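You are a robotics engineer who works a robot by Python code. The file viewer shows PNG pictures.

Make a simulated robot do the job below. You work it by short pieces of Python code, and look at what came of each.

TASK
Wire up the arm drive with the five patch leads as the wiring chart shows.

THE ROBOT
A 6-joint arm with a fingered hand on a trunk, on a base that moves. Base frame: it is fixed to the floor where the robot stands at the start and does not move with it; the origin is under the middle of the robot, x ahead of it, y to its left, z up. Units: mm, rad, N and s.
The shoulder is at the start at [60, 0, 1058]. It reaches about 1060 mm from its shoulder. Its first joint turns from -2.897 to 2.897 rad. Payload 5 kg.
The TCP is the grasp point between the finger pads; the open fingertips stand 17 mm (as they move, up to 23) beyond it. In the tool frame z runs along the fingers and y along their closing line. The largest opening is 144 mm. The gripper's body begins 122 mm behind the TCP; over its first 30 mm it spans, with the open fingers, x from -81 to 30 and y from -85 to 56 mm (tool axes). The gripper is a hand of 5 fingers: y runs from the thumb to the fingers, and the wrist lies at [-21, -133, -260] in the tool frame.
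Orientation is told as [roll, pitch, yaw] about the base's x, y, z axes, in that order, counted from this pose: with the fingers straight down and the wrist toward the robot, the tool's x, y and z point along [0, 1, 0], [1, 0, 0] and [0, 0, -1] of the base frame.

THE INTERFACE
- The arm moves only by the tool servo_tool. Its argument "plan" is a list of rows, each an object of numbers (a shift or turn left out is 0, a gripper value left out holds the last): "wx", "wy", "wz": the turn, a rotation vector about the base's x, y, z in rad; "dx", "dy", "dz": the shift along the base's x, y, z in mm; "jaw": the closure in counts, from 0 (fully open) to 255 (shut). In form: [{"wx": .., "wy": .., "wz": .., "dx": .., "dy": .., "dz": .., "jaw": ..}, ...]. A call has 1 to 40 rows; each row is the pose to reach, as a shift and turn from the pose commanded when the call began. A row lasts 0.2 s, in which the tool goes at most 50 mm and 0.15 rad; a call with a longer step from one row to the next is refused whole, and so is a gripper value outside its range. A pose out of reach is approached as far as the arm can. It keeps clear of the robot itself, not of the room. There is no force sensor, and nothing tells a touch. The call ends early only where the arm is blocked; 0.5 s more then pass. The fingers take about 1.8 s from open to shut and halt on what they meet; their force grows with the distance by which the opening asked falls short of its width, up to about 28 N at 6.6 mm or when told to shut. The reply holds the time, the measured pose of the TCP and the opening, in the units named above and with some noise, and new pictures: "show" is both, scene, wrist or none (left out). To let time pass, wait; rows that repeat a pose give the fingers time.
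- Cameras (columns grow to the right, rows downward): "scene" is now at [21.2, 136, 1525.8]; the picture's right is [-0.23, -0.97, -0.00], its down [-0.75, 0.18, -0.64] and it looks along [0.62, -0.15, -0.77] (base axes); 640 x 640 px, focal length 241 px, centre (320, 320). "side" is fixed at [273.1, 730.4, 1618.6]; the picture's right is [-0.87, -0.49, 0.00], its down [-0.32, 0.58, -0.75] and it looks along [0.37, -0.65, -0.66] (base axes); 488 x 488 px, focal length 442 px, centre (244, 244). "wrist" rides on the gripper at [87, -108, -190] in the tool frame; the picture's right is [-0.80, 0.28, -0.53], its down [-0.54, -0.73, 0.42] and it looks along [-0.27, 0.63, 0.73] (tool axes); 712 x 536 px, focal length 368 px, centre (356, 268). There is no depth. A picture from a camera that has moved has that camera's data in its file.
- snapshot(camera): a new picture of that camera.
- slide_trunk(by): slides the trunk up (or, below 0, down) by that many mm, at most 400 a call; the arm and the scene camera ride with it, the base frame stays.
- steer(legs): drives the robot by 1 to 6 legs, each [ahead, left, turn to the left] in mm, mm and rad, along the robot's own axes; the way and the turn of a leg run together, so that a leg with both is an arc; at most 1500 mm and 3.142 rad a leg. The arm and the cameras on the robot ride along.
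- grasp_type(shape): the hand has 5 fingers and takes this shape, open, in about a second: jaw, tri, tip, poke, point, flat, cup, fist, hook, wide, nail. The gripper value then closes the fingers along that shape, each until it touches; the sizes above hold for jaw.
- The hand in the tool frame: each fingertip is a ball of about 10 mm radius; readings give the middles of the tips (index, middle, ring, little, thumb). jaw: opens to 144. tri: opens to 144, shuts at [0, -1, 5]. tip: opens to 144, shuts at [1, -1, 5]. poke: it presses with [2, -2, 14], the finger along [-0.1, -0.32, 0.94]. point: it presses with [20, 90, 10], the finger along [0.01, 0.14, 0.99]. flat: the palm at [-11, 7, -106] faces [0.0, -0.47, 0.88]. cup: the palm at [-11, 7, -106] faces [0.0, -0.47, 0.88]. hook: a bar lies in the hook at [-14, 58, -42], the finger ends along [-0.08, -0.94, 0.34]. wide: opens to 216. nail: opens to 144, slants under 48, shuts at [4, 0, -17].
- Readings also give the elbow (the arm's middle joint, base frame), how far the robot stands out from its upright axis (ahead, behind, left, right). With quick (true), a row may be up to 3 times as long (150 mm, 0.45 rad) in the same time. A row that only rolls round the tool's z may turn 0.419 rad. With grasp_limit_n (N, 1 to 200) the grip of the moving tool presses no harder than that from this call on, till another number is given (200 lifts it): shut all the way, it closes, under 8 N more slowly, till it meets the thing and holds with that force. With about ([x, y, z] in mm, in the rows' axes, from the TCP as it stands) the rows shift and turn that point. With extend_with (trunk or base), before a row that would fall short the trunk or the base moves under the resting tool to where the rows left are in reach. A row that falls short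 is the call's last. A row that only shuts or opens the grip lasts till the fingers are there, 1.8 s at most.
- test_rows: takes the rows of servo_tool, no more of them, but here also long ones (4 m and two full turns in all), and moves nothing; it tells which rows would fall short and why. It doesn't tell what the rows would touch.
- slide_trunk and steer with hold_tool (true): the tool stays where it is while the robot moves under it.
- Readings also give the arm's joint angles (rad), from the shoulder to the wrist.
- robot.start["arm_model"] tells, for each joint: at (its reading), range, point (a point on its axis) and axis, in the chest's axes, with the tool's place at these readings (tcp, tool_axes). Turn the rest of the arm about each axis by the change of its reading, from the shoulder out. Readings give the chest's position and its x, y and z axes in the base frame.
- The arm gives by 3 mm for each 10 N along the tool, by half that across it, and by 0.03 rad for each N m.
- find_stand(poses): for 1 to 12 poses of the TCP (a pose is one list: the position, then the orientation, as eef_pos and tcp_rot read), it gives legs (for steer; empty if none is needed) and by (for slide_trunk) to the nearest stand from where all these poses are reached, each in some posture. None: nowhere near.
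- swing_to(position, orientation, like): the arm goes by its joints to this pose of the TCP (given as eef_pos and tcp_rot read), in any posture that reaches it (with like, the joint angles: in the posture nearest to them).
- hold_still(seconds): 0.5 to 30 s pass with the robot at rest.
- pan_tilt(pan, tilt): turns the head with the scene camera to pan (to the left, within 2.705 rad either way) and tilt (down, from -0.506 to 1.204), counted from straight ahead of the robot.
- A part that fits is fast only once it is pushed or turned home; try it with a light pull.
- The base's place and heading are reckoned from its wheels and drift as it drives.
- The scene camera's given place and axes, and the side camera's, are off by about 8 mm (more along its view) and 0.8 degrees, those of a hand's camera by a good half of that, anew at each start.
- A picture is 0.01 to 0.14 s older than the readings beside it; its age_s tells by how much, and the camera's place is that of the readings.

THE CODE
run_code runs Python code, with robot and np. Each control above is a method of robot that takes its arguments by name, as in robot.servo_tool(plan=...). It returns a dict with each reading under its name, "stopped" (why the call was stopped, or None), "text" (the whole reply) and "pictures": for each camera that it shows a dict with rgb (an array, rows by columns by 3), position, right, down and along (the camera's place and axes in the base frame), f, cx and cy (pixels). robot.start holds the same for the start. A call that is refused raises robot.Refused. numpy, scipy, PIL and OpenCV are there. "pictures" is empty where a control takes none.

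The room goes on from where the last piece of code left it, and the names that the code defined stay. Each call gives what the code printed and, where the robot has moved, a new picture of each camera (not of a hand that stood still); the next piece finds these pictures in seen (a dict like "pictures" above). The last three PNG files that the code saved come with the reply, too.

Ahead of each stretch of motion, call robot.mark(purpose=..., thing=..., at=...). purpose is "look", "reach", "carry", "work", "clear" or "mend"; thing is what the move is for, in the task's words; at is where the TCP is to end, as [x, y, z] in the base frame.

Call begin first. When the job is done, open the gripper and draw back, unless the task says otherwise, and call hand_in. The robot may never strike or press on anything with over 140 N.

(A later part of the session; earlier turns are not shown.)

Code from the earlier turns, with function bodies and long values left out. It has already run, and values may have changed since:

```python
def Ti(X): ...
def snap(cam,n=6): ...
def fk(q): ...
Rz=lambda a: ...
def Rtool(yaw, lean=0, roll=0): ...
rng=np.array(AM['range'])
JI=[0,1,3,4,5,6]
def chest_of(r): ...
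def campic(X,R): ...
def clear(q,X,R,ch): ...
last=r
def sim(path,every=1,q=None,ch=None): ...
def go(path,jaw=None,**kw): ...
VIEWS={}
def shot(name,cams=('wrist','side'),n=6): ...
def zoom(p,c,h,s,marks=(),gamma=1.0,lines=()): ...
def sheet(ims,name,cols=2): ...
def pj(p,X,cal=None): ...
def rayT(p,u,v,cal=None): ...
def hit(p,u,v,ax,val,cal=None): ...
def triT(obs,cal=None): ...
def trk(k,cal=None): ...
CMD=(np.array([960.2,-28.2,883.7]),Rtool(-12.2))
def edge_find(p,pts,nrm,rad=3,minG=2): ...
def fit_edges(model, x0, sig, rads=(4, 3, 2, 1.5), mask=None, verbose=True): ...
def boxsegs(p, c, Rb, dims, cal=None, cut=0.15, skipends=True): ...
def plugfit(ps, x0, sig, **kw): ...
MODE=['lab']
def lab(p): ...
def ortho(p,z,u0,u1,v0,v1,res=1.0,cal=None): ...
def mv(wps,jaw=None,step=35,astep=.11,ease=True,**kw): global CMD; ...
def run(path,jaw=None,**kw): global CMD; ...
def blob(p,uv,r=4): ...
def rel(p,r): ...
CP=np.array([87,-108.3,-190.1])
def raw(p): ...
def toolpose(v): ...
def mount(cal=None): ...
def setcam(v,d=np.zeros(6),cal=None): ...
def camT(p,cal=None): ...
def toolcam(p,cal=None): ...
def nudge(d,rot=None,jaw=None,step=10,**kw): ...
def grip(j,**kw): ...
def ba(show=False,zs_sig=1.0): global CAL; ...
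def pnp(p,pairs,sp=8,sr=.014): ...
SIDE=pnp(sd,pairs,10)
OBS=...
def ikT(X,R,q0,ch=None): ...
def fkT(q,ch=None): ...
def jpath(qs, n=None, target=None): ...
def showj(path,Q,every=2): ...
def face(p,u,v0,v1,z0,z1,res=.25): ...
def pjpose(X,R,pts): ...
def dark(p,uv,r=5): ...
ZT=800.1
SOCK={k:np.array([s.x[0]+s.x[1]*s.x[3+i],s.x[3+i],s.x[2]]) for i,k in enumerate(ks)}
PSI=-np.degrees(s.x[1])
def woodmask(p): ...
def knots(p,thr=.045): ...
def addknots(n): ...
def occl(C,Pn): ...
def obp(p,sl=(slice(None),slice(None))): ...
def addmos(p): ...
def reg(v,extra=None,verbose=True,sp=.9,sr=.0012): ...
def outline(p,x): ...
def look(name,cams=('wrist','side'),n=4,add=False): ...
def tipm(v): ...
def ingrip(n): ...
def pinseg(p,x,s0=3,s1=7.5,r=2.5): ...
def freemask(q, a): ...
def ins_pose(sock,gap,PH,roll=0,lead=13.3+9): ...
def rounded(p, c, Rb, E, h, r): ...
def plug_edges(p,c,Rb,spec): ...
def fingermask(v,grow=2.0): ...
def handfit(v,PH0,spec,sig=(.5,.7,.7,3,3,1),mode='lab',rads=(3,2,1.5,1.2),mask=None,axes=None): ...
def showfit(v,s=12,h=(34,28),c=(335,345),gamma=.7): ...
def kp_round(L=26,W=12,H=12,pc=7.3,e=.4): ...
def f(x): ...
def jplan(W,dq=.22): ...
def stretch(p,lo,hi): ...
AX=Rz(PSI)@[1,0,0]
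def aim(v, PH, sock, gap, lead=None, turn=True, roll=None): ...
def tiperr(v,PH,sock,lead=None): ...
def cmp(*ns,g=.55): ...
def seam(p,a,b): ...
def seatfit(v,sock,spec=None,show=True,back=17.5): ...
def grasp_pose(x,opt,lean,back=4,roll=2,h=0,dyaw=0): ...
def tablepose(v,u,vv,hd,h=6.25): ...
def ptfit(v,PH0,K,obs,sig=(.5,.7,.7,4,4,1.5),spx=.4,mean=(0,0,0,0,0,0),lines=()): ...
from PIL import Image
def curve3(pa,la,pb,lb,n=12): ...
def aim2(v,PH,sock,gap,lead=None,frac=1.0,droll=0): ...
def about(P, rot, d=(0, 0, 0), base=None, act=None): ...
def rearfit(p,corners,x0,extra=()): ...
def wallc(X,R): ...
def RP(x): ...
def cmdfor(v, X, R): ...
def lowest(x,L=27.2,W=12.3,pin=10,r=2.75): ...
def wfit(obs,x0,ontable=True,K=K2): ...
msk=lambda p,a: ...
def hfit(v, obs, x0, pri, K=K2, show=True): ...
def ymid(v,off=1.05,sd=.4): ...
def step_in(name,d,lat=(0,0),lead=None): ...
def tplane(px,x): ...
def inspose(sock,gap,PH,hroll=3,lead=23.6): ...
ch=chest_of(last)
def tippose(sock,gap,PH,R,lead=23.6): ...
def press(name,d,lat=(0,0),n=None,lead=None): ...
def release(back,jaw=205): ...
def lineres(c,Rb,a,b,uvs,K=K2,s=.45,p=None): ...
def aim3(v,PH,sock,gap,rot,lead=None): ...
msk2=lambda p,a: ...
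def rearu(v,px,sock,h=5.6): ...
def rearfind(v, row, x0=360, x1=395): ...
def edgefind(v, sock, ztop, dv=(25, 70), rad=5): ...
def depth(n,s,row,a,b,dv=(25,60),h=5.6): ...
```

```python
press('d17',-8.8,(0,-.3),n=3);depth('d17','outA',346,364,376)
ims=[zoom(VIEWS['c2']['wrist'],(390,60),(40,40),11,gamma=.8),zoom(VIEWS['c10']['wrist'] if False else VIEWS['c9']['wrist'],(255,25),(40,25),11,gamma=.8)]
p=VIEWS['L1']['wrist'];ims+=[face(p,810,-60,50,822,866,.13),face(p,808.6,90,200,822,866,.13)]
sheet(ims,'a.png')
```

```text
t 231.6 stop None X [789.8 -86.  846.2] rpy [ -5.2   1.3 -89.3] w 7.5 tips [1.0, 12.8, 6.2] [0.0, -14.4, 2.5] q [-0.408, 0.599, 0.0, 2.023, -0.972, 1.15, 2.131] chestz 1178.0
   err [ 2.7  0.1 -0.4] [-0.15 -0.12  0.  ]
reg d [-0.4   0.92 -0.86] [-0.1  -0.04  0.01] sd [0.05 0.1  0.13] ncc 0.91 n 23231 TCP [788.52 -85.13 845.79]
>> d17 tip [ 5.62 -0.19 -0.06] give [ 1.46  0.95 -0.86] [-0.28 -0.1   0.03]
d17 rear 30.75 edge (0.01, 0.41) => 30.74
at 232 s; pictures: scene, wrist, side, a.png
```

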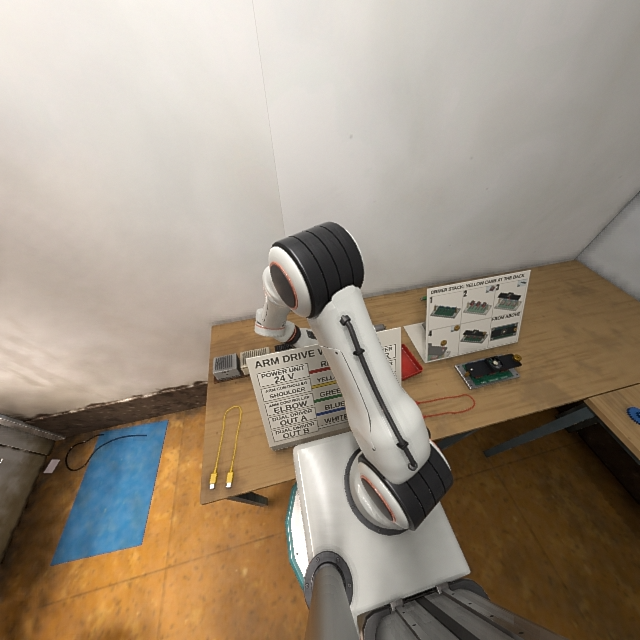

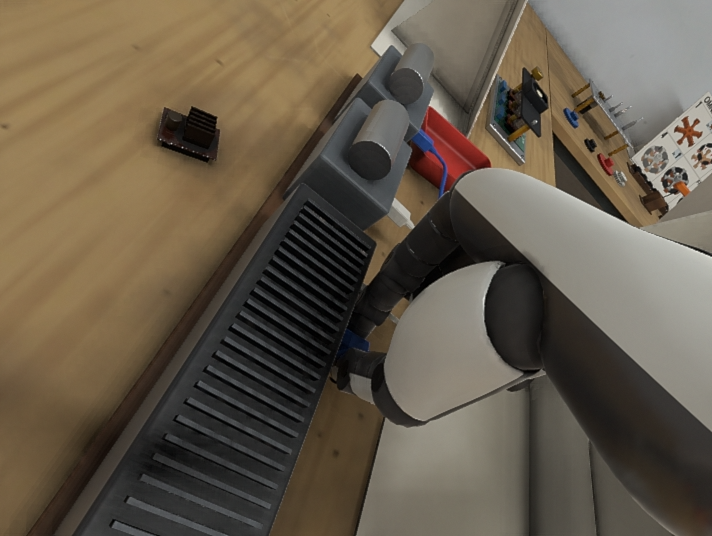

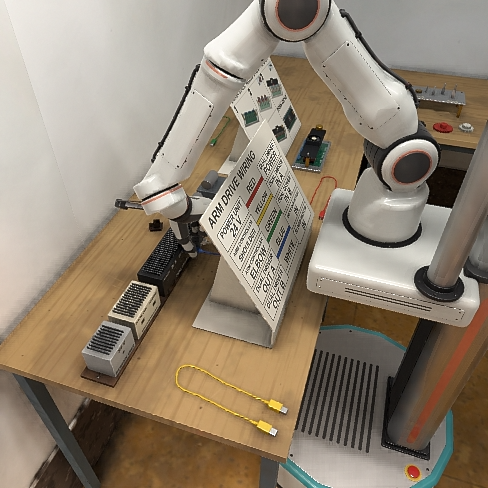

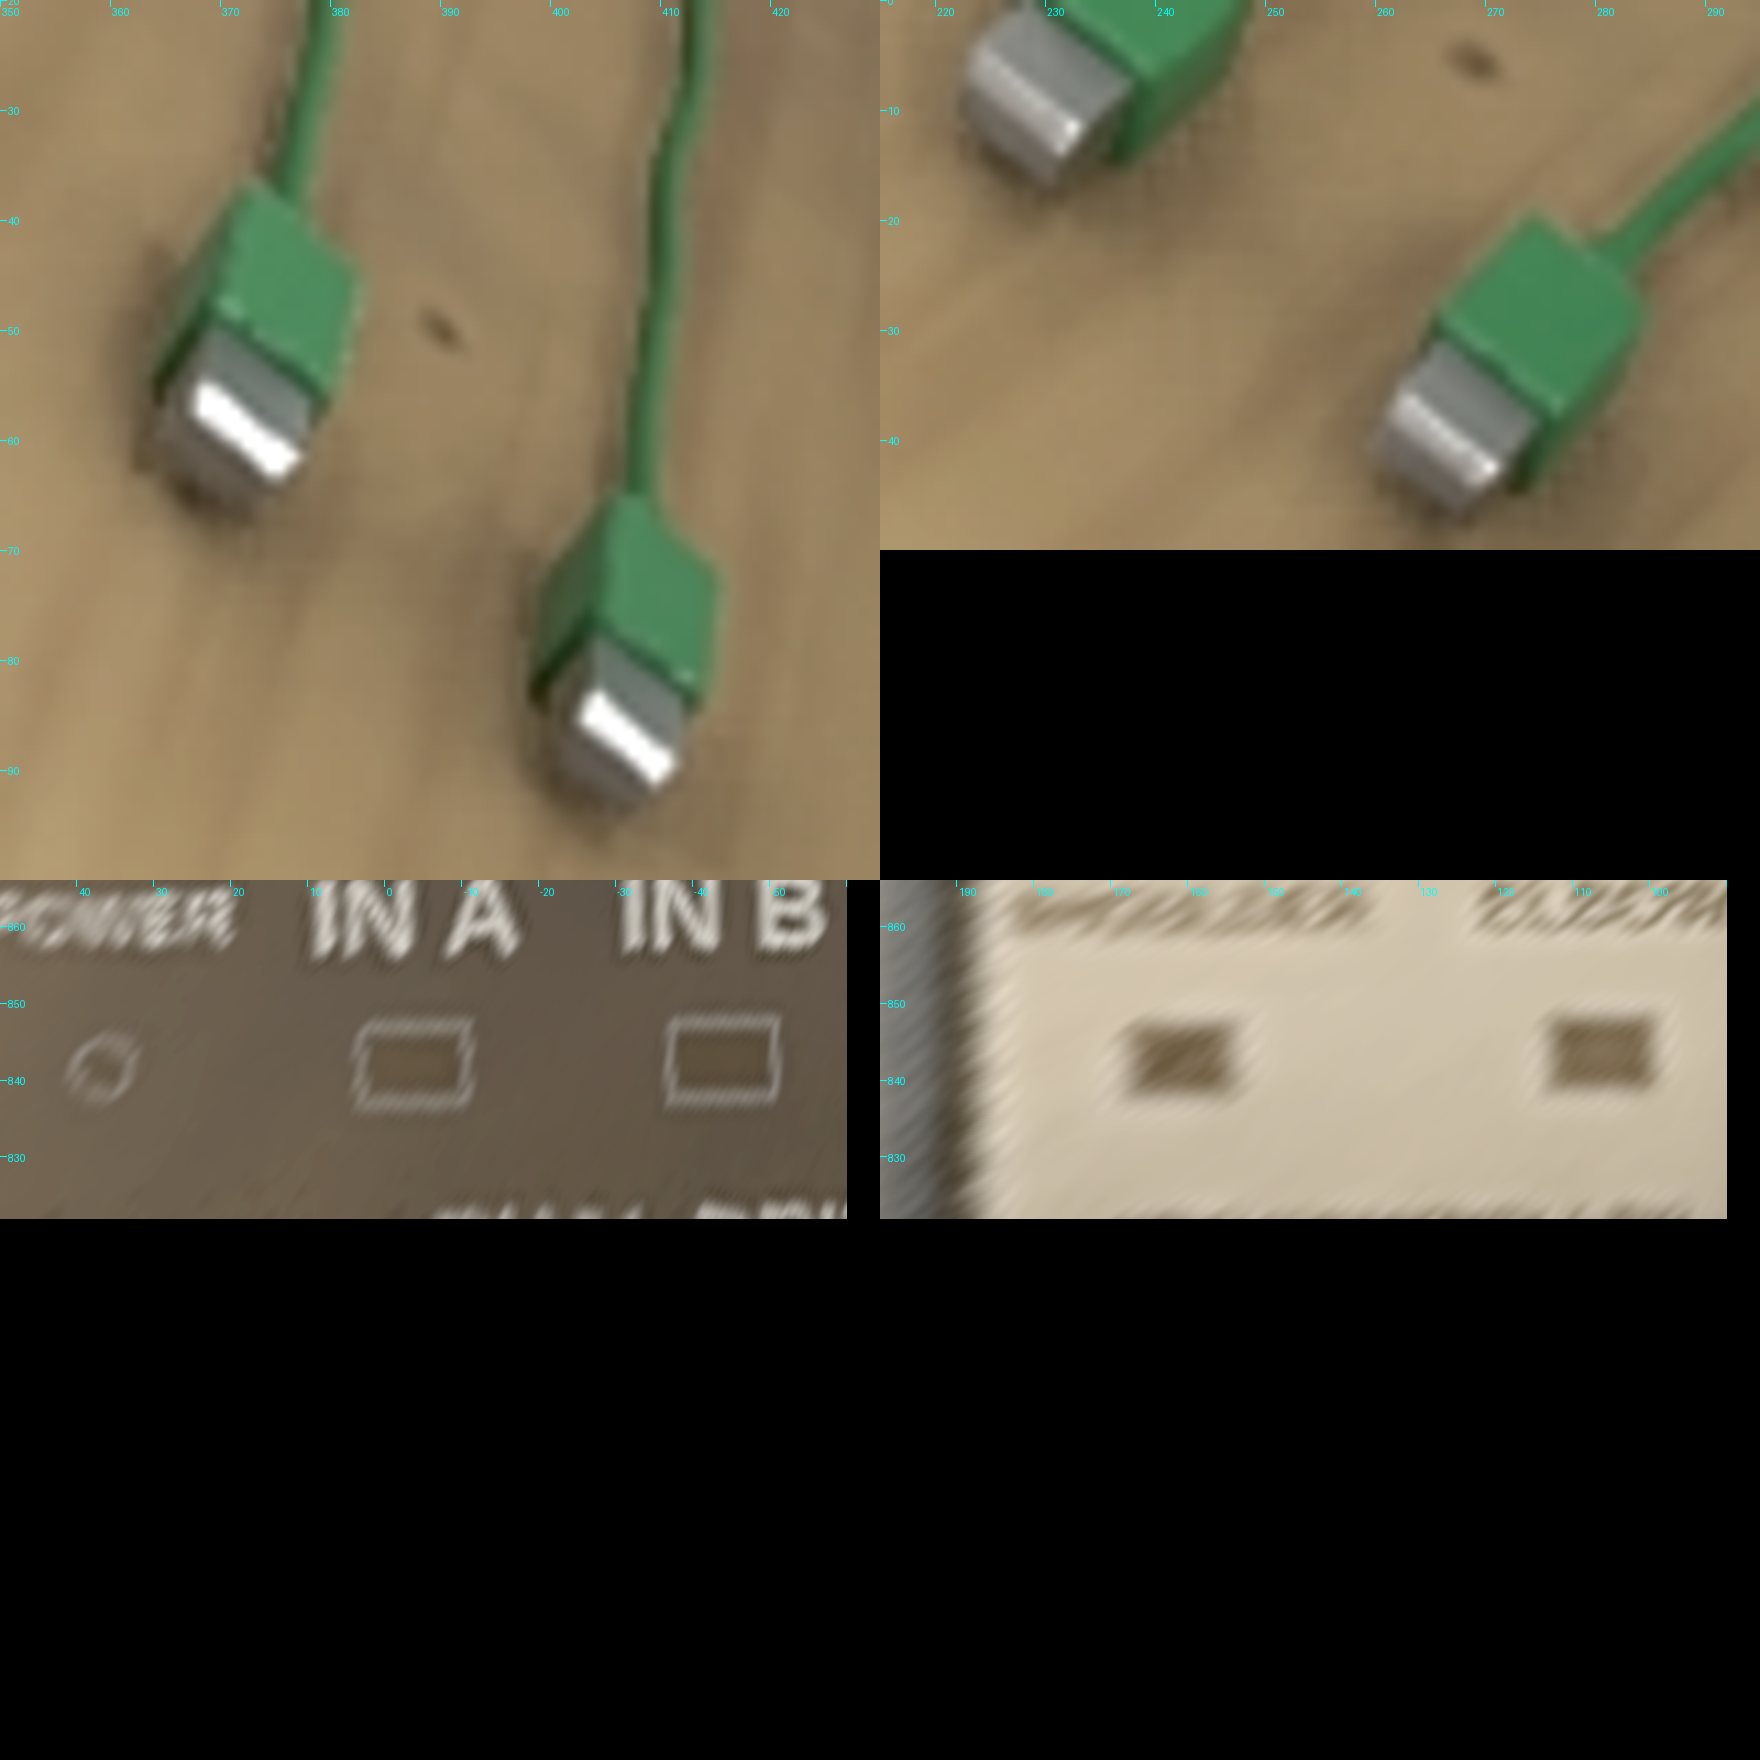

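```python
for k,o in OBS.items(): print(k,o.min(0).round(),o.max(0).round(),len(o))
o=OBS['chart2'];print(o[o[:,2]>1060][[0,-1]])
MODE[0]='chroma'
GP_=[]
views=[VIEWS[n]['wrist'] for n in ('c1','c2','c6','c8','c7')]
for c0 in [(1030,-688),(983,-687)]:
    print(pj(views[1],[*c0,806]))
c1_=triT([(VIEWS['c2']['wrist'],373.5,48),(VIEWS['c8']['wrist'],253,80)]);c2_=triT([(VIEWS['c2']['wrist'],407,76),(VIEWS['c8']['wrist'],281,102)]);print(c1_,c2_)
ims=[]
for c in (c1_,c2_):
    x=np.r_[c[:2],806.2,90,0,0,24,16,12.4]
    x,_=plugfit(views,x,[3,4,.4,6,.5,.5,3,2,1.5],rads=(4,3,2,1.5));GP_.append(x)
ims=[zoom(p,pj(p,(GP_[0][:3]+GP_[1][:3])/2),(36,30),11,lines=outline(p,GP_[0])+outline(p,GP_[1])) for p in (views[1],views[3])]
sheet(ims,'a.png')
```

```text
chart1 [ 530. -308.  855.] [ 683.  110. 1120.] 1750
rib1 [ 542. -228.  800.] [ 710.   30. 1045.] 1250
chart2 [ 712. -900.  803.] [ 850. -500. 1072.] 1750
wall [ 1113. -1100.   790.] [1113.  400. 1500.] 20000
[[ 850.   -500.   1072.  ]
 [ 845.94 -900.   1064.09]]
[372.4   46.02]
[404.57  74.07]
[1028.49 -680.51  808.2 ] [ 979.49 -684.44  806.7 ]
fit [1027.   -675.46  808.79   93.49    0.18    0.17   30.96   13.71    8.56] n 123 med px 0.23
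fit [ 979.13 -680.93  807.28   92.36    0.1     0.05   26.42   14.11   10.7 ] n 117 med px 0.22
at 232 s; pictures: a.png
```

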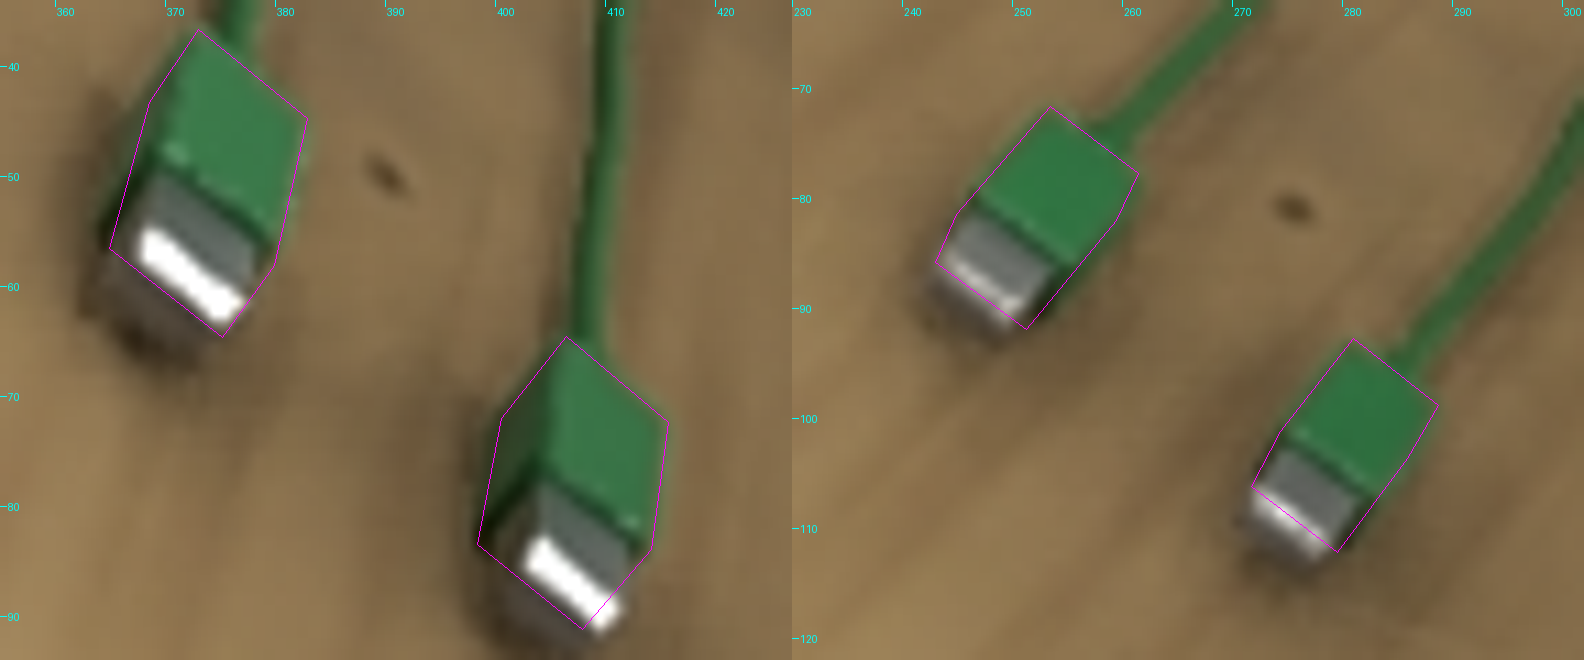

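```python
from scipy.spatial import cKDTree
KD={k:cKDTree(o) for k,o in OBS.items() if k!='wall'}
def sd2(k,a,b): return KD[k].query(a+np.outer(np.linspace(0,1,30),b-a))[0].min()
def clr(q,X,R,ch):
    c,Rb=ch;p=fk(q)[0]@Rb.T+c;cam=X+R@CP;out={}
    for k in ('chart1','chart2'):
        out[k]=(round(sd2(k,p[1],p[3])),round(sd2(k,p[4],p[5])),round(sd2(k,p[5],X+R@[-21,-30,-125])),round(KD[k].query(cam)[0]))
    out['wall']=(round(1114-p[5][0]),round(1114-cam[0]));return out
print((fk(np.array(last['joint angles']))[0]@ch[1].T+ch[0]).round(),chest_of(last),last['stands out'],last['trunk travel left (down, up)'],last['robot x, y, heading'],Ti([299,-150,0]))
def stand(su,sv,sh,sz): return np.array([su,sv,sz],float),Rz(sh)
```

```text
[[ 360. -148. 1006.]
 [ 360. -148. 1177.]
 [ 415. -124. 1265.]
 [ 573.  -54. 1447.]
 [ 663.  -14. 1353.]
 [ 790.   41. 1110.]
 [ 785.    0. 1054.]
 [ 789.  -86.  846.]] (array([ 300.03, -149.29, 1178.  ]), array([[ 1.  , -0.01,  0.  ],
       [ 0.01,  1.  ,  0.  ],
       [-0.  , -0.  ,  1.  ]])) [613.0, 319.0, 319.0, 319.0] [-587.0, 3.0] [318.8, -88.7, 0.199] [322.13 -90.19   0.  ]
at 232 s; pictures: none, as the robot has not moved
```

```python
def nailpose(P,yaw,lean=0,roll=0):
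    R=Rtool(yaw,lean,roll);X=np.array([P[0],P[1],0.])-R@[3.3,-1,-16];X[2]=ZT+9.6-(R@[3,18,-16])[2];return X,R
for nm,P,yaws in [('far',(1028,-681),(-45,-57,-65)),('near',(979.5,-684),(-60,-75,-90))]:
    for yaw in yaws:
        for roll in (0,4):
            X,R=nailpose(P,yaw,0,roll);best=[]
            for st in [(300,-149,0),(300,-370,-20),(326,-370,-30),(360,-250,-30),(340,-330,-20),(250,-400,-20)]:
                c_=stand(*st,1177.5);q,e=ikT(X,R,[-.3,1,0,1.3,-1.2,1,1.8],c_)
                if e<1: cl=clr(q,X,R,c_);best.append((st,cl['chart2'][1:3],cl['chart1'][:2]))
            print(nm,yaw,roll,cl['wall'],best)
```

```text
far -45 0 (197, 103) [((300, -149, 0), (28, 69), (141, 175)), ((300, -370, -20), (43, 70), (266, 286)), ((326, -370, -30), (46, 70), (265, 296)), ((360, -250, -30), (46, 70), (207, 266)), ((340, -330, -20), (46, 70), (238, 287)), ((250, -400, -20), (37, 70), (285, 280))]
far -45 4 (185, 94) [((300, -149, 0), (37, 80), (125, 175)), ((300, -370, -20), (56, 80), (266, 294)), ((326, -370, -30), (59, 80), (265, 305)), ((360, -250, -30), (59, 80), (206, 273)), ((340, -330, -20), (60, 80), (237, 294)), ((250, -400, -20), (50, 80), (285, 287))]
far -57 0 (179, 74) [((300, -149, 0), (38, 87), (133, 167)), ((300, -370, -20), (55, 87), (257, 275)), ((326, -370, -30), (59, 87), (257, 285)), ((360, -250, -30), (59, 87), (202, 258)), ((340, -330, -20), (60, 87), (231, 277)), ((250, -400, -20), (48, 87), (272, 266))]
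far -57 4 (169, 67) [((300, -149, 0), (44, 95), (117, 168)), ((300, -370, -20), (66, 95), (258, 284)), ((326, -370, -30), (70, 95), (258, 295)), ((360, -250, -30), (70, 95), (201, 265)), ((340, -330, -20), (71, 95), (232, 286)), ((250, -400, -20), (59, 95), (273, 275))]
far -65 0 (164, 55) [((300, -149, 0), (44, 101), (122, 161)), ((300, -370, -20), (65, 101), (250, 269)), ((326, -370, -30), (69, 101), (251, 280)), ((360, -250, -30), (69, 101), (197, 254)), ((340, -330, -20), (70, 101), (226, 272)), ((250, -400, -20), (56, 101), (262, 258))]
far -65 4 (157, 50) [((300, -149, 0), (48, 107), (107, 163)), ((300, -370, -20), (74, 108), (252, 278)), ((326, -370, -30), (78, 108), (253, 290)), ((360, -250, -30), (78, 108), (196, 261)), ((340, -330, -20), (79, 108), (227, 281)), ((250, -400, -20), (65, 108), (264, 267))]
near -60 0 (222, 116) [((300, -149, 0), (18, 46), (175, 178)), ((300, -370, -20), (25, 46), (272, 273)), ((326, -370, -30), (27, 46), (270, 281)), ((360, -250, -30), (27, 46), (216, 257)), ((340, -330, -20), (27, 46), (244, 273)), ((250, -400, -20), (22, 46), (293, 268))]
near -60 4 (213, 109) [((300, -149, 0), (28, 51), (167, 182)), ((300, -370, -20), (37, 51), (274, 284)), ((326, -370, -30), (38, 51), (272, 293)), ((360, -250, -30), (38, 51), (216, 266)), ((340, -330, -20), (39, 51), (245, 284)), ((250, -400, -20), (33, 51), (295, 279))]
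near -75 0 (192, 81) [((300, -149, 0), (35, 74), (158, 168)), ((300, -370, -20), (47, 74), (260, 264)), ((326, -370, -30), (50, 74), (259, 273)), ((360, -250, -30), (50, 74), (207, 251)), ((340, -330, -20), (50, 74), (234, 266)), ((250, -400, -20), (41, 74), (276, 256))]
near -75 4 (188, 78) [((300, -149, 0), (42, 76), (151, 172)), ((300, -370, -20), (55, 77), (263, 276)), ((326, -370, -30), (58, 77), (263, 285)), ((360, -250, -30), (58, 76), (208, 260)), ((340, -330, -20), (58, 77), (237, 277)), ((250, -400, -20), (49, 76), (280, 268))]
near -90 0 (159, 51) [((300, -149, 0), (49, 106), (128, 158)), ((300, -370, -20), (68, 107), (245, 259)), ((326, -370, -30), (72, 107), (247, 271)), ((360, -250, -30), (74, 107), (195, 248)), ((340, -330, -20), (74, 107), (223, 264)), ((250, -400, -20), (59, 107), (255, 247))]
near -90 4 (159, 51) [((300, -149, 0), (53, 105), (124, 163)), ((300, -370, -20), (73, 105), (251, 270)), ((326, -370, -30), (77, 105), (252, 281)), ((360, -250, -30), (78, 105), (198, 256)), ((340, -330, -20), (78, 105), (227, 274)), ((250, -400, -20), (65, 105), (262, 259))]
at 232 s; pictures: none, as the robot has not moved
```

```python
import inspect
a=snap('side',4);b=snap('scene',4);c=snap('wrist',3)
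zoom(a,(244,244),244,2.2).save('a.png');zoom(b,(320,320),320,1.7).save('b.png');Image.fromarray(c['rgb']).save('c.png')
```

```text
at 232 s; pictures: a.png, b.png, c.png
```

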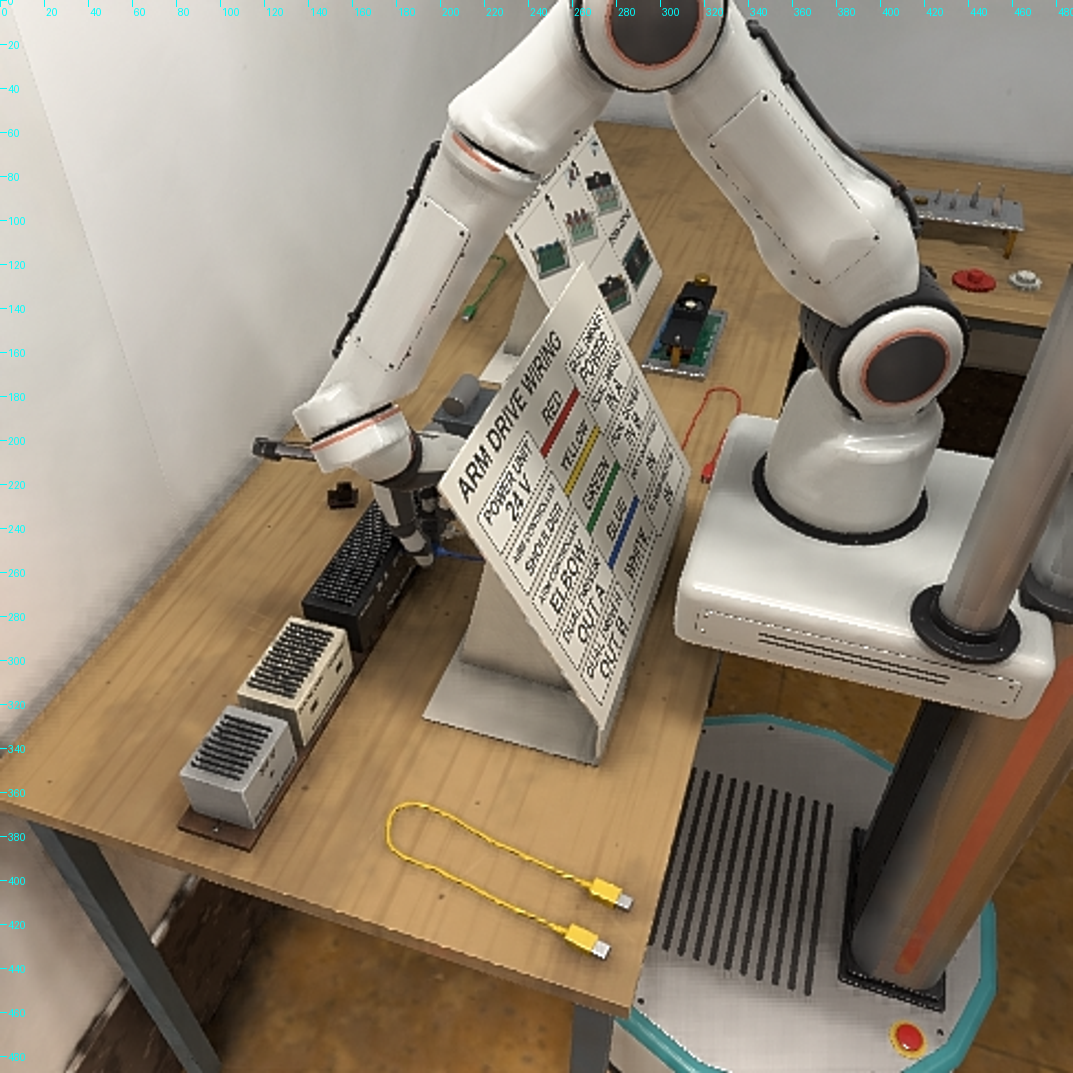

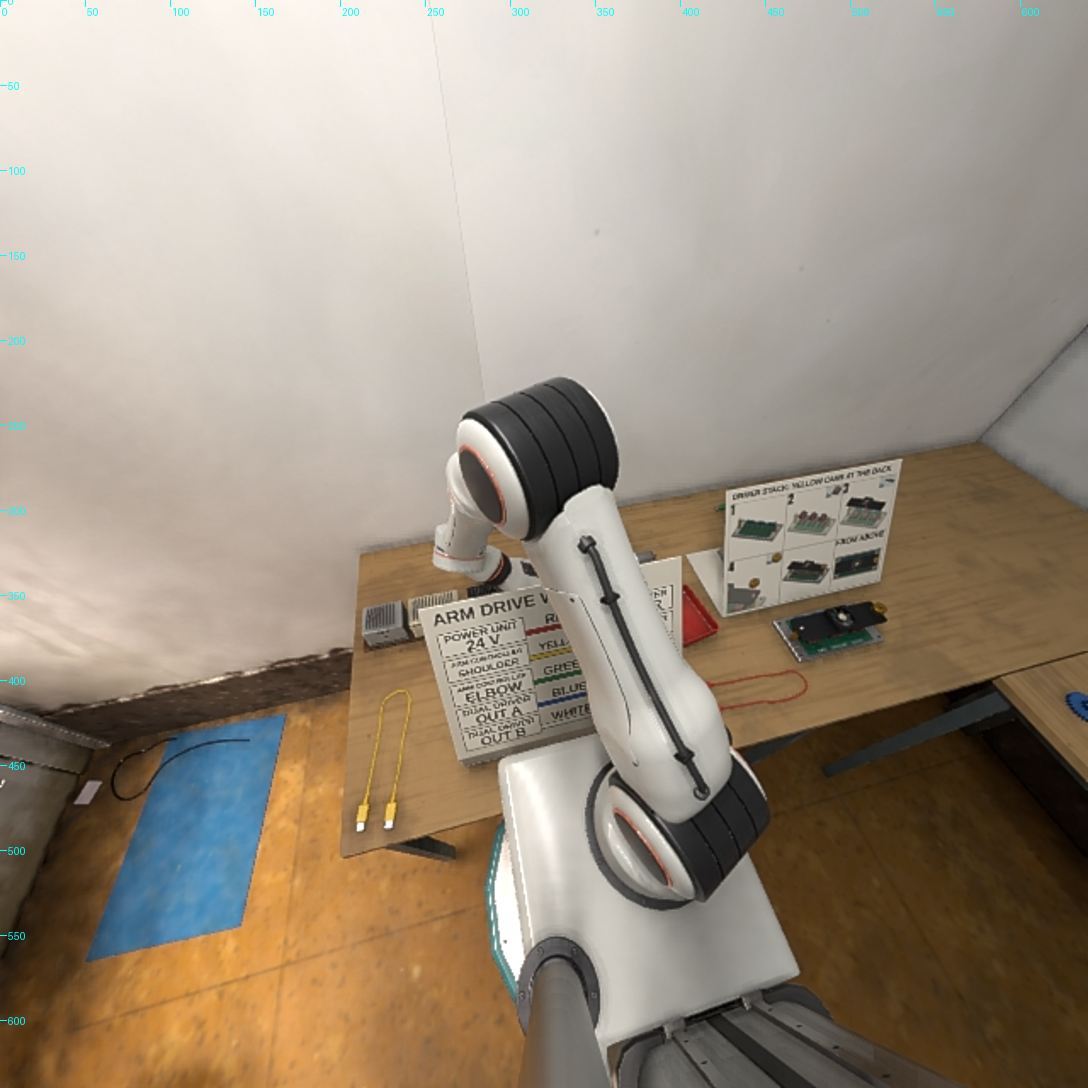

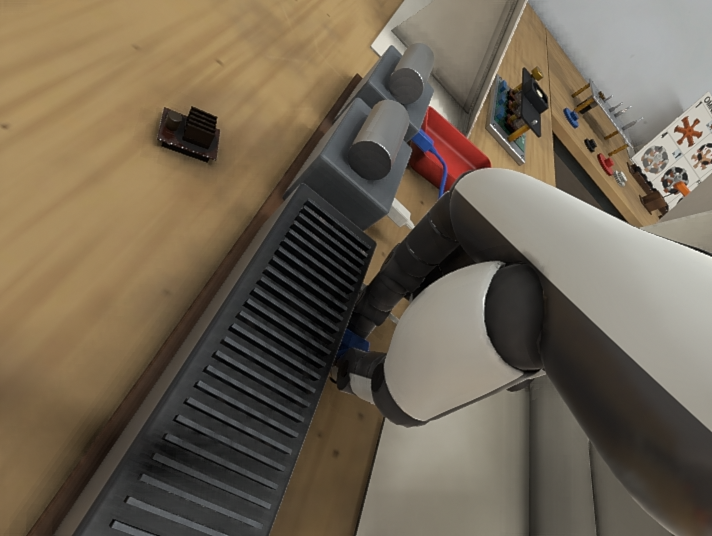

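```python
robot.mark(purpose='clear',thing='blue lead',at=list(Ti(np.array([790,-85,950.]))))
X,R=CMD
run((CMD,[(X+AX*0.8,R)]),jaw=255)
grip(212)
v=look('e0',('wrist',),n=2);v['cmd']=CMD
zoom(v['wrist'],(360,330),80,5,gamma=.6).save('a.png')
```

```text
t 231.9 stop None X [789.8 -85.9 846.3] rpy [ -5.3   1.2 -89.2] w 7.5 tips [1.0, 12.8, 6.2] [0.0, -14.4, 2.5] q [-0.408, 0.599, 0.0, 2.025, -0.972, 1.15, 2.133] chestz 1178.0
   err [ 2.   0.2 -0.3] [-0.21 -0.06  0.06]
t 233.4 stop None X [790.7 -85.1 847.1] rpy [ -5.1   1.1 -89.2] w 23.6 tips [0.7, 19.9, 6.1] [0.0, -23.3, 4.1] q [-0.408, 0.599, 0.0, 2.021, -0.974, 1.154, 2.131] chestz 1178.0
   err [2.8 0.9 0.5] [-0.27 -0.23  0.06]
reg d [-0.49  0.64 -0.57] [-0.11 -0.06  0.06] sd [0.06 0.11 0.16] ncc 0.91 n 23533 TCP [789.23 -84.34 846.73]
at 234 s; pictures: scene, wrist, side, a.png
```

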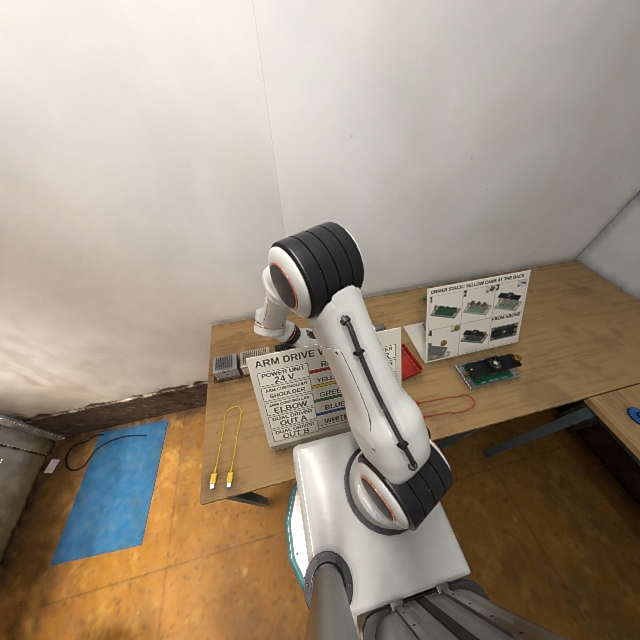

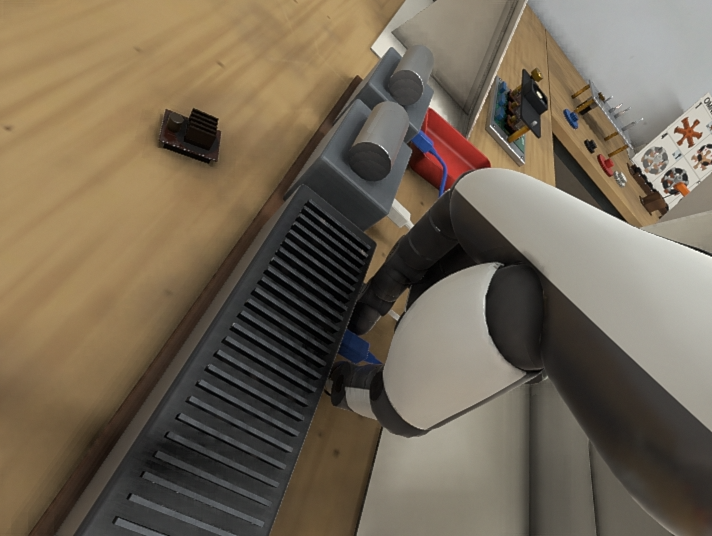

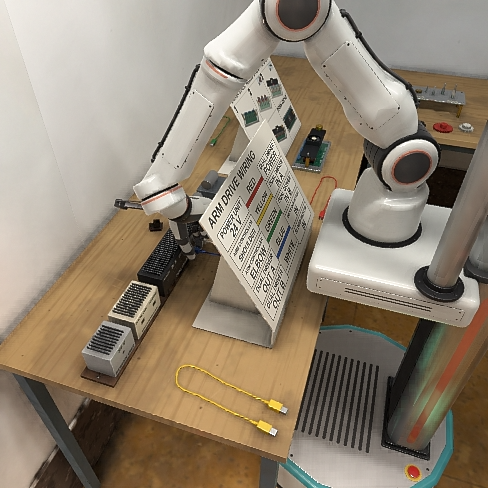

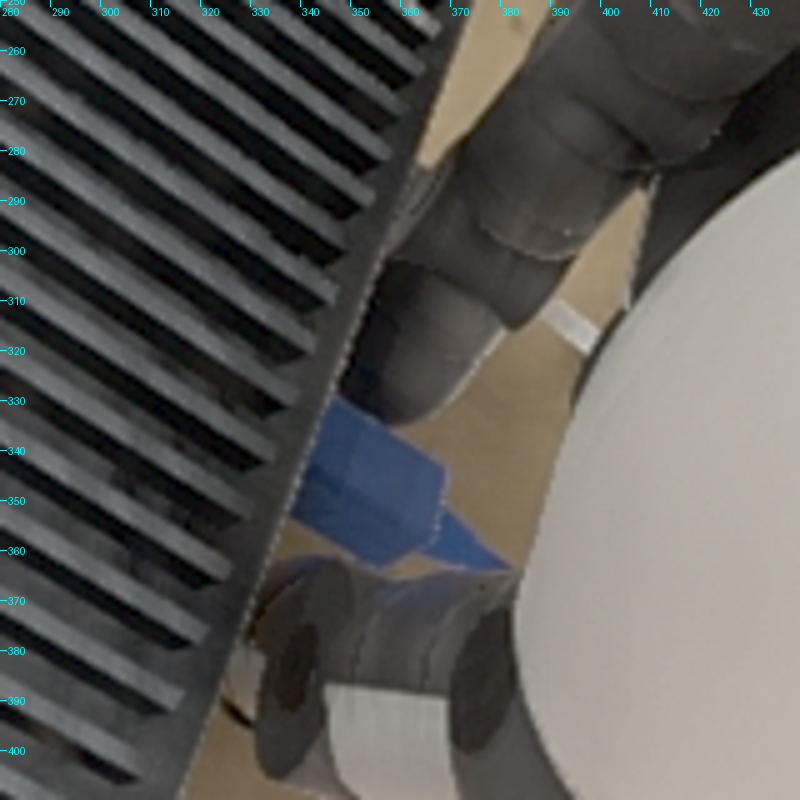

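```python
print(OBS['chart2'].min(0),OBS['chart2'].max(0),OBS['chart1'].min(0),OBS['chart1'].max(0),OBS['rib1'].min(0),OBS['rib1'].max(0))
print(rng, fk(np.array(last['joint angles']))[0].round())
import itertools,time
t0=time.time();out=[]
q0=np.array(last['joint angles'])
for st in [(300,-149,0.4),(340,-200,-20),(360,-250,-30),(340,-330,-20),(370,-150,-35)]:
    ch=stand(st[0],st[1],st[2],1177.5)
    for yaw in (-40,-30,-20):
        for lean in (-15,-25,-35,-45):
            X,R=nailpose((1028,-681),yaw,lean,5)
            q,e=ikT(X,R,q0,ch)
            if e>1: continue
            c=clr(q,X,R,ch);out.append((min(c['chart2'][1:3]+c['chart1'][:2]),st,yaw,lean,q[JI].round(2),c,round((X+R@CP)[2])))
out.sort(key=lambda a:-a[0])
for o in out[:25]: print(o)
print(time.time()-t0)
```

```text
[ 712. -900.  803.] [ 850. -500. 1072.] [ 530. -308.  855.] [ 683.  110. 1120.] [ 542. -228.  800.] [ 710.   30. 1045.]
[[-2.86  2.86]
 [-1.47  2.06]
 [ 0.    0.  ]
 [ 0.03  2.57]
 [-2.86  2.86]
 [-2.86  2.86]
 [-3.    3.  ]] [[  60.    0. -171.]
 [  60.    1.    0.]
 [ 115.   24.   88.]
 [ 273.   93.  270.]
 [ 364.  132.  176.]
 [ 492.  187.  -66.]
 [ 487.  146. -123.]
 [ 490.   59. -330.]]
(111, (360, -250, -30), -40, -45, array([-0.21,  1.22,  1.12, -1.54,  1.07,  0.74]), {'chart1': (133, 224, 421, 493), 'chart2': (249, 111, 209, 292), 'wall': (66, 35)}, 881)
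(103, (360, -250, -30), -40, -35, array([-0.16,  1.13,  1.22, -1.42,  0.87,  0.83]), {'chart1': (157, 234, 408, 474), 'chart2': (274, 103, 179, 268), 'wall': (90, 45)}, 913)
(103, (340, -330, -20), -40, -45, array([-0.14,  1.21,  1.14, -1.52,  1.16,  0.76]), {'chart1': (159, 233, 421, 493), 'chart2': (241, 103, 209, 292), 'wall': (66, 35)}, 881)
(102, (370, -150, -35), -40, -45, array([-0.16,  1.3 ,  0.94, -1.51,  1.  ,  0.61]), {'chart1': (102, 197, 421, 493), 'chart2': (256, 114, 209, 292), 'wall': (66, 35)}, 881)
(102, (370, -150, -35), -30, -45, array([-0.14,  1.21,  1.13, -1.64,  0.8 ,  0.76]), {'chart1': (128, 194, 391, 461), 'chart2': (280, 102, 176, 260), 'wall': (100, 71)}, 881)
(101, (340, -330, -20), -40, -35, array([-0.09,  1.11,  1.26, -1.41,  0.95,  0.87]), {'chart1': (184, 246, 408, 474), 'chart2': (271, 101, 179, 268), 'wall': (90, 45)}, 913)
(101, (370, -150, -35), -40, -35, array([-0.11,  1.22,  1.03, -1.34,  0.81,  0.65]), {'chart1': (126, 203, 408, 474), 'chart2': (274, 101, 179, 268), 'wall': (90, 45)}, 913)
(100, (340, -200, -20), -40, -45, array([ 0.04,  1.33,  0.89, -1.48,  1.06,  0.58]), {'chart1': (100, 193, 421, 493), 'chart2': (247, 105, 209, 292), 'wall': (66, 35)}, 881)
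(98, (360, -250, -30), -30, -45, array([-0.19,  1.13,  1.29, -1.68,  0.9 ,  0.87]), {'chart1': (153, 220, 391, 461), 'chart2': (274, 98, 176, 260), 'wall': (100, 71)}, 881)
(98, (340, -330, -20), -40, -25, array([-0.04,  1.03,  1.36, -1.3 ,  0.74,  0.96]), {'chart1': (205, 261, 400, 458), 'chart2': (297, 98, 150, 243), 'wall': (116, 58)}, 941)
(97, (360, -250, -30), -40, -25, array([-0.1 ,  1.06,  1.31, -1.28,  0.67,  0.87]), {'chart1': (177, 245, 400, 458), 'chart2': (295, 97, 150, 243), 'wall': (116, 58)}, 941)
(95, (340, -200, -20), -30, -45, array([ 0.06,  1.22,  1.1 , -1.61,  0.85,  0.73]), {'chart1': (130, 191, 391, 461), 'chart2': (273, 95, 176, 260), 'wall': (100, 71)}, 881)
(94, (340, -200, -20), -40, -35, array([ 0.09,  1.23,  1.  , -1.33,  0.87,  0.65]), {'chart1': (130, 202, 408, 474), 'chart2': (267, 94, 179, 268), 'wall': (90, 45)}, 913)
(93, (340, -330, -20), -30, -45, array([-0.13,  1.12,  1.31, -1.64,  0.98,  0.88]), {'chart1': (176, 230, 391, 461), 'chart2': (268, 93, 176, 260), 'wall': (100, 71)}, 881)
(90, (370, -150, -35), -40, -25, array([-0.05,  1.16,  1.1 , -1.13,  0.63,  0.62]), {'chart1': (144, 211, 400, 458), 'chart2': (288, 90, 150, 243), 'wall': (116, 58)}, 941)
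(89, (360, -250, -30), -30, -35, array([-0.14,  1.06,  1.35, -1.54,  0.7 ,  0.92]), {'chart1': (172, 233, 385, 445), 'chart2': (294, 89, 150, 238), 'wall': (119, 79)}, 913)
(88, (340, -330, -20), -30, -35, array([-0.08,  1.05,  1.39, -1.53,  0.78,  0.95]), {'chart1': (198, 246, 385, 445), 'chart2': (292, 88, 150, 238), 'wall': (119, 79)}, 913)
(87, (360, -250, -30), -40, -15, array([-0.03,  1.01,  1.37, -1.08,  0.47,  0.84]), {'chart1': (191, 258, 398, 445), 'chart2': (311, 87, 121, 217), 'wall': (143, 74)}, 966)
(87, (340, -330, -20), -40, -15, array([ 0.03,  0.98,  1.44, -1.17,  0.52,  1.  ]), {'chart1': (222, 277, 398, 445), 'chart2': (317, 87, 121, 217), 'wall': (143, 74)}, 966)
(87, (370, -150, -35), -30, -35, array([-0.09,  1.15,  1.17, -1.44,  0.62,  0.73]), {'chart1': (145, 202, 385, 445), 'chart2': (293, 87, 150, 238), 'wall': (119, 79)}, 913)
(86, (340, -200, -20), -40, -25, array([ 0.15,  1.17,  1.09, -1.14,  0.68,  0.65]), {'chart1': (152, 213, 400, 458), 'chart2': (285, 86, 150, 243), 'wall': (116, 58)}, 941)
(85, (360, -250, -30), -30, -25, array([-0.07,  1.02,  1.39, -1.35,  0.5 ,  0.89]), {'chart1': (187, 247, 386, 432), 'chart2': (309, 85, 127, 215), 'wall': (139, 89)}, 941)
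(85, (340, -330, -20), -30, -25, array([-0.01,  0.99,  1.45, -1.39,  0.57,  0.99]), {'chart1': (215, 264, 386, 432), 'chart2': (312, 85, 127, 215), 'wall': (139, 89)}, 941)
(82, (340, -200, -20), -30, -35, array([ 0.11,  1.16,  1.15, -1.42,  0.67,  0.72]), {'chart1': (151, 202, 385, 445), 'chart2': (289, 82, 150, 238), 'wall': (119, 79)}, 913)
(81, (370, -150, -35), -20, -45, array([-0.11,  1.14,  1.28, -1.85,  0.63,  0.93]), {'chart1': (147, 191, 366, 432), 'chart2': (299, 81, 145, 228), 'wall': (134, 108)}, 881)
4.941351890563965
at 234 s; pictures: none, as the robot has not moved
```

```python
sd=snap('side',8);sd['CM']=SIDE;sc=snap('scene',8)
zoom(sd,(270,420),30,14).save('a.png');zoom(sc,(222,478),24,16).save('b.png')
v=VIEWS['L1'];print(v['tp'][0],camT(v['wrist'])[0]);
face(v['wrist'],808.5,70,300,800,880,.22).save('c.png')
```

```text
[904.6  -39.19 927.84] [ 719.28 -145.07 1049.05]
at 234 s; pictures: a.png, b.png, c.png
```

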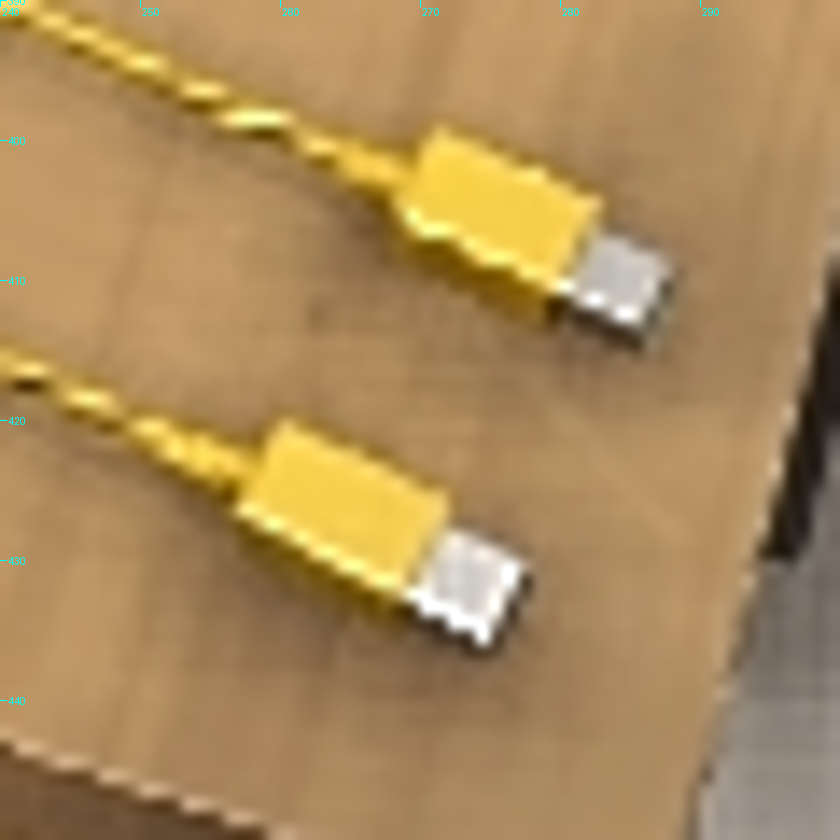

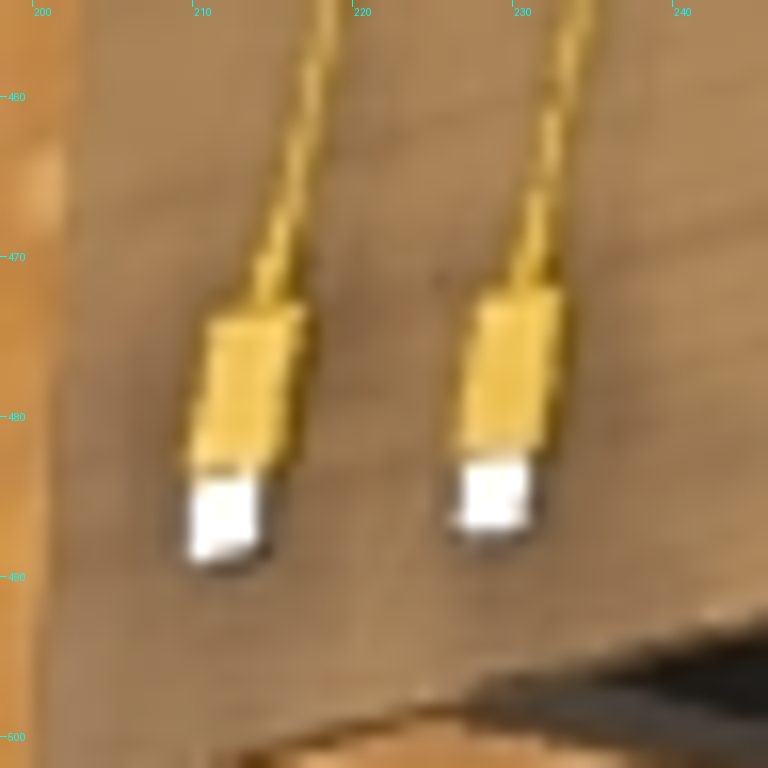

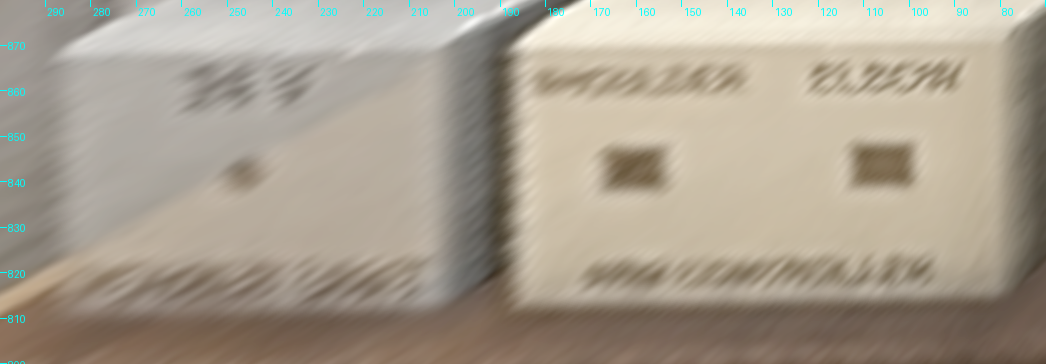

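```python
for c in ([(271.2,399),(283,404.5),(280,410.5),(268.3,405)],[(260,420),(272,425.3),(269,432.3),(257,426.3)]):
    P=np.array([hit(sd,*a,2,811.5) for a in c]);d=(P[1]+P[2]-P[0]-P[3])/2;print(P.round(1),P.mean(0),np.linalg.norm(d),np.degrees(np.arctan2(d[1],d[0])),np.linalg.norm(P[0]+P[1]-P[2]-P[3])/2)
ch=chest_of(last);q=np.array(last['joint angles'])
for P in [(486,225),(490,272)]:
  for q0 in ([1.2,.2,0,2.2,0,.6,0],[1.2,.2,0,2.2,0,-.6,0],[1.2,.2,0,2.2,2,.6,-2]):
    X,R=nailpose(P,90,-4,0);qq,e=ikT(X,R,np.array(q0));print(P,qq[JI],round(e,1),clear(qq,X,R,ch),clr(qq,X,R,ch)['chart1'])
for (X,yaw) in [((800,-85,960),-90),((810,100,960),-60),((800,200,960),-30),((780,260,960),0),((740,290,960),30),((680,290,940),60),((600,280,920),80),((520,260,880),90)]:
    R=Rtool(yaw,-4,0);q,e=ikT(X,R,q);print(X,yaw,q[JI],round(e,1),clr(q,np.array(X),R,ch)['chart1'],(np.array(X)+R@CP).round())
```

```text
[[498.3 231.7 811.5]
 [473.5 235.4 811.5]
 [475.8 249.1 811.5]
 [500.2 245.5 811.5]] [486.95 240.41 811.5 ] 24.901884825687848 171.58184894288524 13.93791749707454
[[506.6 279.5 811.5]
 [482.3 282.1 811.5]
 [483.9 296.7 811.5]
 [508.3 292.9 811.5]] [495.29 287.78 811.5 ] 24.54069789460979 172.542477053935 14.103620972502886
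(486, 225) [-1.01  0.51  2.47  2.2   0.52 -3.  ] 26.2 {'chart1': (112, 96, 182), 'rib1': (92, 92, 185)} (309, 112, 96, 182)
(486, 225) [-1.01  0.51  2.47  2.2   0.52 -3.  ] 26.2 {'chart1': (112, 96, 182), 'rib1': (92, 92, 185)} (309, 112, 96, 182)
(486, 225) [-1.01  0.51  2.47  2.2   0.52 -3.  ] 26.2 {'chart1': (112, 96, 182), 'rib1': (92, 92, 185)} (309, 112, 96, 182)
(490, 272) [-1.08  0.55  2.37  2.28  0.48 -3.  ] 19.2 {'chart1': (122, 119, 187)} (309, 122, 119, 187)
(490, 272) [-1.08  0.55  2.37  2.28  0.48 -3.  ] 19.2 {'chart1': (122, 119, 187)} (309, 122, 119, 187)
(490, 272) [-1.08  0.55  2.37  2.28  0.48 -3.  ] 19.2 {'chart1': (122, 119, 187)} (309, 122, 119, 187)
(800, -85, 960) -90 [-0.41  0.38  2.   -1.    1.41  1.92] 0.0 (309, 152, 107, 218) [ 900.   23. 1144.]
(810, 100, 960) -60 [-0.75  0.48  1.84 -1.06  1.37  1.78] 0.0 (309, 155, 96, 210) [ 842.  244. 1144.]
(800, 200, 960) -30 [-0.9   0.48  1.85 -1.13  1.13  1.63] 0.0 (309, 183, 126, 243) [ 756.  341. 1144.]
(780, 260, 960) 0 [-0.95  0.42  1.94 -1.19  0.79  1.49] 0.0 (309, 182, 145, 251) [ 672.  360. 1144.]
(740, 290, 960) 30 [-0.94  0.33  2.08 -1.23  0.39  1.31] 0.0 (309, 160, 137, 230) [ 596.  322. 1144.]
(680, 290, 940) 60 [-0.89  0.28  2.22 -1.27 -0.04  1.13] 0.0 (309, 123, 109, 186) [ 539.  246. 1124.]
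(600, 280, 920) 80 [-0.92  0.24  2.35 -1.2  -0.27  0.91] 0.0 (309, 126, 114, 184) [ 483.  191. 1104.]
(520, 260, 880) 90 [-1.03  0.27  2.49 -0.78 -0.4   0.47] 0.0 (309, 150, 130, 204) [ 420.  152. 1064.]
at 234 s; pictures: none, as the robot has not moved
```

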